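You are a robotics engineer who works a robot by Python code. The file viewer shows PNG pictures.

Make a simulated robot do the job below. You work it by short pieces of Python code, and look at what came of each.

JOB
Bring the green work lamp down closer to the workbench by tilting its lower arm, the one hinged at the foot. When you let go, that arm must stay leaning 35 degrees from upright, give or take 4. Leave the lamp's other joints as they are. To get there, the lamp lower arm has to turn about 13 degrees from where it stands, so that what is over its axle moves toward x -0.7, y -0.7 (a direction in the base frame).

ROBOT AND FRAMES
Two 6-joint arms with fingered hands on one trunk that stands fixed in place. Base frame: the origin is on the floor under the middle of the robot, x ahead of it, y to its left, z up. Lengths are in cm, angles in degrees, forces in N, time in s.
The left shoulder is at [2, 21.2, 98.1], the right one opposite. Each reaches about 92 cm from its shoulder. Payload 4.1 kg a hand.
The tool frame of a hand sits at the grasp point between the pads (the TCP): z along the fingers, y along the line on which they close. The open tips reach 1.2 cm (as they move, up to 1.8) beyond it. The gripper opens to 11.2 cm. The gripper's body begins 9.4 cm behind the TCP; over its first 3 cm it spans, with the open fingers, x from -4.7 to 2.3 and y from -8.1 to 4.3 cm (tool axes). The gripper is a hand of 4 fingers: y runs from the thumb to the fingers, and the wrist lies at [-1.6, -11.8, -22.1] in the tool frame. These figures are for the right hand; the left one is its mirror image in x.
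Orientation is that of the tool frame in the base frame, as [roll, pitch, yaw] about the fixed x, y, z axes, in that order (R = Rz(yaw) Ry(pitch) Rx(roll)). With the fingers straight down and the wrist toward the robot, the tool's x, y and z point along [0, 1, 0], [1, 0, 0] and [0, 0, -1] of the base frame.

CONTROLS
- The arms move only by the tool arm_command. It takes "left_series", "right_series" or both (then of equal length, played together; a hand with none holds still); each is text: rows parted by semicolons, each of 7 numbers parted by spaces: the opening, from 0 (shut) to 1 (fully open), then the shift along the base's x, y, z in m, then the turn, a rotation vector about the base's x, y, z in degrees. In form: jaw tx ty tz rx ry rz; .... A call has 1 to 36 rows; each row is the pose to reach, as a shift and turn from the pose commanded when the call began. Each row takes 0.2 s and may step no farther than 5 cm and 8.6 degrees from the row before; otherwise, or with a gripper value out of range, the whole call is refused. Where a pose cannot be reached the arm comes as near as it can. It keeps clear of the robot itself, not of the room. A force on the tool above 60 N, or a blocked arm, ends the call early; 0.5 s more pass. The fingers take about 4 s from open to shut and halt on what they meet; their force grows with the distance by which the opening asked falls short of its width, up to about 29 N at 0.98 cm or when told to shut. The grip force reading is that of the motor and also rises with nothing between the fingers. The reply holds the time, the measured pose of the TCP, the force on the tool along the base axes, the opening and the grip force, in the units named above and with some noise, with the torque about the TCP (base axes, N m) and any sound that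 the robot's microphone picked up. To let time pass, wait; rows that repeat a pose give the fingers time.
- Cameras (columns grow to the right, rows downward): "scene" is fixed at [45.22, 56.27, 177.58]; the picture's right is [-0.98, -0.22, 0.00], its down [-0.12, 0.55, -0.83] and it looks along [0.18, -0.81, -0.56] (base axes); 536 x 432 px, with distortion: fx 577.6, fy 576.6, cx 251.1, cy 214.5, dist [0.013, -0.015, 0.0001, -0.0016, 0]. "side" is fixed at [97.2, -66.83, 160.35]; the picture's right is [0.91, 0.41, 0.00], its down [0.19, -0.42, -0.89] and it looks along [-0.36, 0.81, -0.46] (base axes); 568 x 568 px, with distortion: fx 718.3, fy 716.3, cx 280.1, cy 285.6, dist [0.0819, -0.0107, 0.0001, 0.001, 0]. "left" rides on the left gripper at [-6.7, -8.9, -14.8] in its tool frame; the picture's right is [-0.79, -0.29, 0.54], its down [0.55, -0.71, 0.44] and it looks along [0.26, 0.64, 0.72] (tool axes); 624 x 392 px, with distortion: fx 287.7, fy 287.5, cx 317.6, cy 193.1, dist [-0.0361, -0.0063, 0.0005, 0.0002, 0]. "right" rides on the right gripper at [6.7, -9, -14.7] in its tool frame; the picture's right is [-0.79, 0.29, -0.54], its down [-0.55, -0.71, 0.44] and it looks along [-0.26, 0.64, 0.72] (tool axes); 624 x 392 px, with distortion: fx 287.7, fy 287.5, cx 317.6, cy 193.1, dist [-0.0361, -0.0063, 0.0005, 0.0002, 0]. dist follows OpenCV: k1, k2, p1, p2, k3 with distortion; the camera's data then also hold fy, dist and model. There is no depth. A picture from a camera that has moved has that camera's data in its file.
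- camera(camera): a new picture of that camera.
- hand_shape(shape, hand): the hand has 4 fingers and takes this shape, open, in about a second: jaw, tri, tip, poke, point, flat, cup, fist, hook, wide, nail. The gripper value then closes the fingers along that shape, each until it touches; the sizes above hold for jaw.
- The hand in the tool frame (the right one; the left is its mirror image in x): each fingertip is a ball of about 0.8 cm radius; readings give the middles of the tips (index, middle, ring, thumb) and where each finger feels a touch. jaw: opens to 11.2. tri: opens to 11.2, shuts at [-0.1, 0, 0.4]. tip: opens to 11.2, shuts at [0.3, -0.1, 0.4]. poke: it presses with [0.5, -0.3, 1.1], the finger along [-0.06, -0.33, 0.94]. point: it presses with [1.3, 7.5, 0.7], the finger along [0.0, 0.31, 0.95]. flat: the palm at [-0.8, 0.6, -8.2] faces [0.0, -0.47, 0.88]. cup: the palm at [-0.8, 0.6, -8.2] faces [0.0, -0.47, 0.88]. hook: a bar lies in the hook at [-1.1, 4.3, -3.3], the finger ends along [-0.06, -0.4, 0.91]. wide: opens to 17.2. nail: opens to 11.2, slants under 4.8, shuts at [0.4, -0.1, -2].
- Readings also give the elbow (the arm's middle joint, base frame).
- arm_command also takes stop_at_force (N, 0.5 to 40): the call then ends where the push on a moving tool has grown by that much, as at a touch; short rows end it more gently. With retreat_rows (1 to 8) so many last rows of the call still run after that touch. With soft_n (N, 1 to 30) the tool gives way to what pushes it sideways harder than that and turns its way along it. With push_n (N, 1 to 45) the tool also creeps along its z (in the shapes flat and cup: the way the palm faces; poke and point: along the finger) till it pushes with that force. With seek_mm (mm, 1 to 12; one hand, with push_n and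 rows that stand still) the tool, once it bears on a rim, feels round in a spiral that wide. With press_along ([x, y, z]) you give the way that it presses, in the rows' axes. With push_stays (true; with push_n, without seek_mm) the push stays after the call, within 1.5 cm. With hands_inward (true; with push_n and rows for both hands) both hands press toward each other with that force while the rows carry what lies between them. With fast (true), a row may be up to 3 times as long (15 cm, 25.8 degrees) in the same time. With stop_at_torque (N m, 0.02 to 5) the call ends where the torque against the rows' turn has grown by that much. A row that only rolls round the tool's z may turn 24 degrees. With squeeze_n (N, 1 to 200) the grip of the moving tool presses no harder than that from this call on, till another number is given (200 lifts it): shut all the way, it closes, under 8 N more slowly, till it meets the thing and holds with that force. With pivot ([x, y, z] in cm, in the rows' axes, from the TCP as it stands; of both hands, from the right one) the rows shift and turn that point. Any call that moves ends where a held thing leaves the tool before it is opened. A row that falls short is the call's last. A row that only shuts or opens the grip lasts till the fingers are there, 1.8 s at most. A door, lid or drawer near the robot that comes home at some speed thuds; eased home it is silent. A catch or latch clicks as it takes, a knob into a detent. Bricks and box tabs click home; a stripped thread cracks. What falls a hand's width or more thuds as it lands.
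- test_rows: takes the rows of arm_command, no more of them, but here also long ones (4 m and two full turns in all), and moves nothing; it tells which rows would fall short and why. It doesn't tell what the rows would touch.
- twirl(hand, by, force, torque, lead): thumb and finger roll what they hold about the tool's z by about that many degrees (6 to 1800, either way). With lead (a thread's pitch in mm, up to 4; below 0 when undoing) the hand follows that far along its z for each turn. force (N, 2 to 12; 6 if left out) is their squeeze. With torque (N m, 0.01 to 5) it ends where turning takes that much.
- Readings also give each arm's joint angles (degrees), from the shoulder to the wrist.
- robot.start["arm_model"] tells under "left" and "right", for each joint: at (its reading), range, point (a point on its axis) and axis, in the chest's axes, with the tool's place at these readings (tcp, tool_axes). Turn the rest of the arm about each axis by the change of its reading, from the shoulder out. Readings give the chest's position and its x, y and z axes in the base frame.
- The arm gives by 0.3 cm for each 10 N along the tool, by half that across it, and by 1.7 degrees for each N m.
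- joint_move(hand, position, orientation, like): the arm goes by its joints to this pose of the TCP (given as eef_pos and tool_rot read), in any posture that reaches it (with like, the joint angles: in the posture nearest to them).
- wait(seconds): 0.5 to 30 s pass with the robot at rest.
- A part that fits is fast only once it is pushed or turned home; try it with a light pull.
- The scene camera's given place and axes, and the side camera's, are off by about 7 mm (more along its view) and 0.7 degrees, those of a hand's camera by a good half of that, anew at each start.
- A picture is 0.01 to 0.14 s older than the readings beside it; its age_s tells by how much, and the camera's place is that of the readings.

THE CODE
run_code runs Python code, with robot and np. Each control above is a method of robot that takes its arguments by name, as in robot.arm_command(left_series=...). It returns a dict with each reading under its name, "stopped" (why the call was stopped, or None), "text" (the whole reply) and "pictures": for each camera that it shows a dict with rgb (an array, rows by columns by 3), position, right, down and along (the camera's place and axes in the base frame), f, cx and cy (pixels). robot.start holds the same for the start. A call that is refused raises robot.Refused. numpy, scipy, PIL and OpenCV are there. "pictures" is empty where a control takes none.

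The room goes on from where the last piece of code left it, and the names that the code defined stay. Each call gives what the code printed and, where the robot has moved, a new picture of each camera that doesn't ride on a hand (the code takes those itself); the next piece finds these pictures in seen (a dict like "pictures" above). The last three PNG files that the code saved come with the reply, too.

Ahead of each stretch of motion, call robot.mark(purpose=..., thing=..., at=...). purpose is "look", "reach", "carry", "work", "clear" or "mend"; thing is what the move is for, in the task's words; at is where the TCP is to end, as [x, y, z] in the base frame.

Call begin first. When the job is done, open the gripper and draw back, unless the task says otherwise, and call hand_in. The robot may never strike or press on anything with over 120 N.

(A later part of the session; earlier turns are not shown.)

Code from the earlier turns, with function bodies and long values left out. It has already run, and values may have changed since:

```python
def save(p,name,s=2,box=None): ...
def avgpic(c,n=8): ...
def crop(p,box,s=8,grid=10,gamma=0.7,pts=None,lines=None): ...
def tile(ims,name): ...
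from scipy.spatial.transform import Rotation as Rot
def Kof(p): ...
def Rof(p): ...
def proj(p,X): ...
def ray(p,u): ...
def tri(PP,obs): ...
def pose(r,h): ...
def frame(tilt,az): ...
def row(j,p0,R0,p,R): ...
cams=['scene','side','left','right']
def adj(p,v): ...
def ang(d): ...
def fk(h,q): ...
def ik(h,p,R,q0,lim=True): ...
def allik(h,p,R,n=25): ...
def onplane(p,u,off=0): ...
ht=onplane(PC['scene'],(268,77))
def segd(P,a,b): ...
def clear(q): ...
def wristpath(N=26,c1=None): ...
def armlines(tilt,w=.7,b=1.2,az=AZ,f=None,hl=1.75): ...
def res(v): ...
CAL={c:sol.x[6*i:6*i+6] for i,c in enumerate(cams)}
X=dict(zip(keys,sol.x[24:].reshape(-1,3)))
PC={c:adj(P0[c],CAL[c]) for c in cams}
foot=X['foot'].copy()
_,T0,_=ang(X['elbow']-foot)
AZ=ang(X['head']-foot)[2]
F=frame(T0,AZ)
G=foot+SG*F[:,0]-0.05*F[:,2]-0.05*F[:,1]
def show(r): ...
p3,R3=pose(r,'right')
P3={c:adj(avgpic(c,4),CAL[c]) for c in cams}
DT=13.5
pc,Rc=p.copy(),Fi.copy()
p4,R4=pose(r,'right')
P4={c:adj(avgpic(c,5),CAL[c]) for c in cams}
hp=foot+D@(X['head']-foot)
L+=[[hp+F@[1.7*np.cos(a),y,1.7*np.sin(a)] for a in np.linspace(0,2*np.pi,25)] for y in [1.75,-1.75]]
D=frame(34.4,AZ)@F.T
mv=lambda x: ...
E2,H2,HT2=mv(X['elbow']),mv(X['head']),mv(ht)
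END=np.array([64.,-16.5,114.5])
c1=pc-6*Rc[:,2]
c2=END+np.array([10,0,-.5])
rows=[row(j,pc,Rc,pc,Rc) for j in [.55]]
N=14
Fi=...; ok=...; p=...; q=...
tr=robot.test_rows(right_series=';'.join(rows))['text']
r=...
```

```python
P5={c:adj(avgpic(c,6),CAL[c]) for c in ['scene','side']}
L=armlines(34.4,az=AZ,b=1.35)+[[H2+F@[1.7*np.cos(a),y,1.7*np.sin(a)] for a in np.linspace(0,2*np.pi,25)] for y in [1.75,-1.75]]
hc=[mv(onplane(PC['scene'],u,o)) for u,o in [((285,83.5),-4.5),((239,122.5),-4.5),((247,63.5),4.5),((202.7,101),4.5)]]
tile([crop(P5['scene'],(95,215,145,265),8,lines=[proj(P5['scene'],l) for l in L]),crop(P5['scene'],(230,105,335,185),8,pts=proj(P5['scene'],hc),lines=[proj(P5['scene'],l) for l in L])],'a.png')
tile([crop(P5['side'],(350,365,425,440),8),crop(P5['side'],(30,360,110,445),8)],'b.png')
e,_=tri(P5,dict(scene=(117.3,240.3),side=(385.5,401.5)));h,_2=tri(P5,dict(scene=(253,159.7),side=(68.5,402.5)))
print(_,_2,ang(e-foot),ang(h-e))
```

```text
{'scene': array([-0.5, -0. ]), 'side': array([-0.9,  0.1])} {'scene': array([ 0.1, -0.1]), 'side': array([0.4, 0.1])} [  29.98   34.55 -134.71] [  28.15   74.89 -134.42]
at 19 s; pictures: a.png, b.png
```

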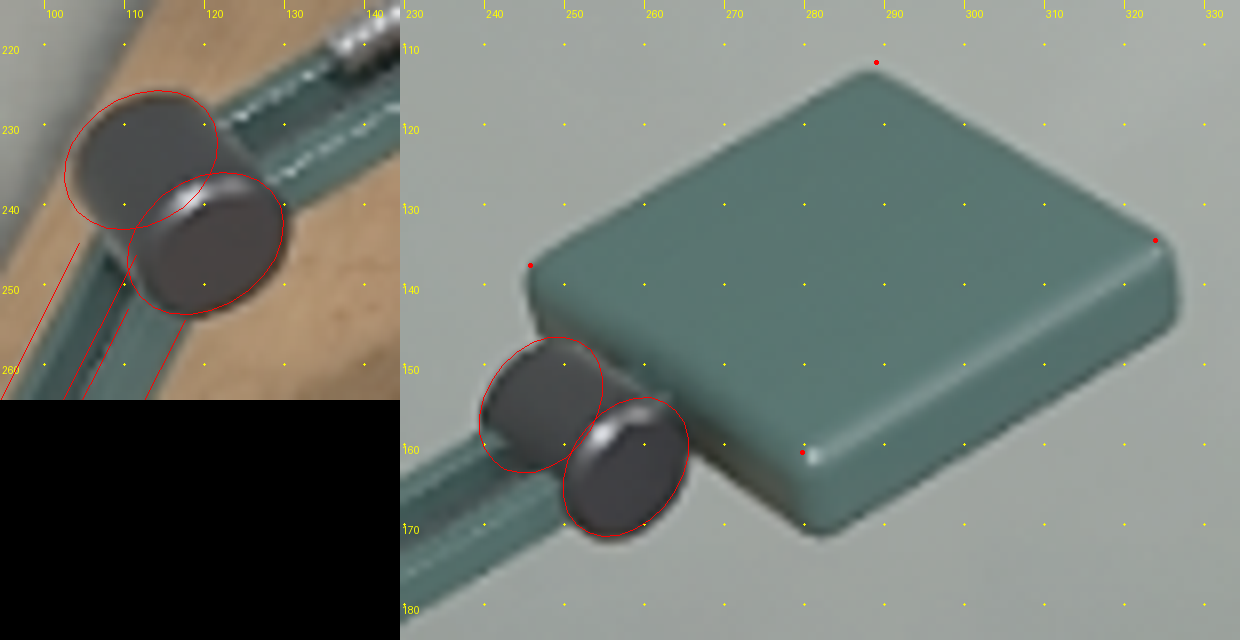

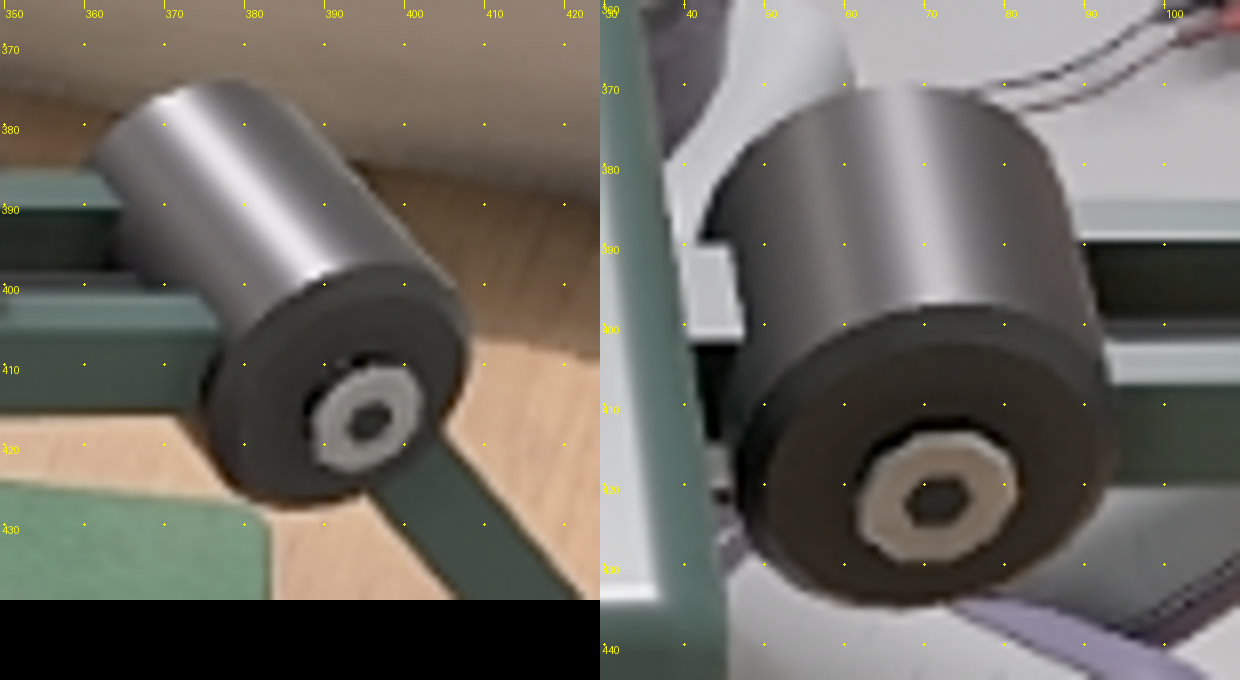

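Request:
hand_in()

```text
Handed in.
```

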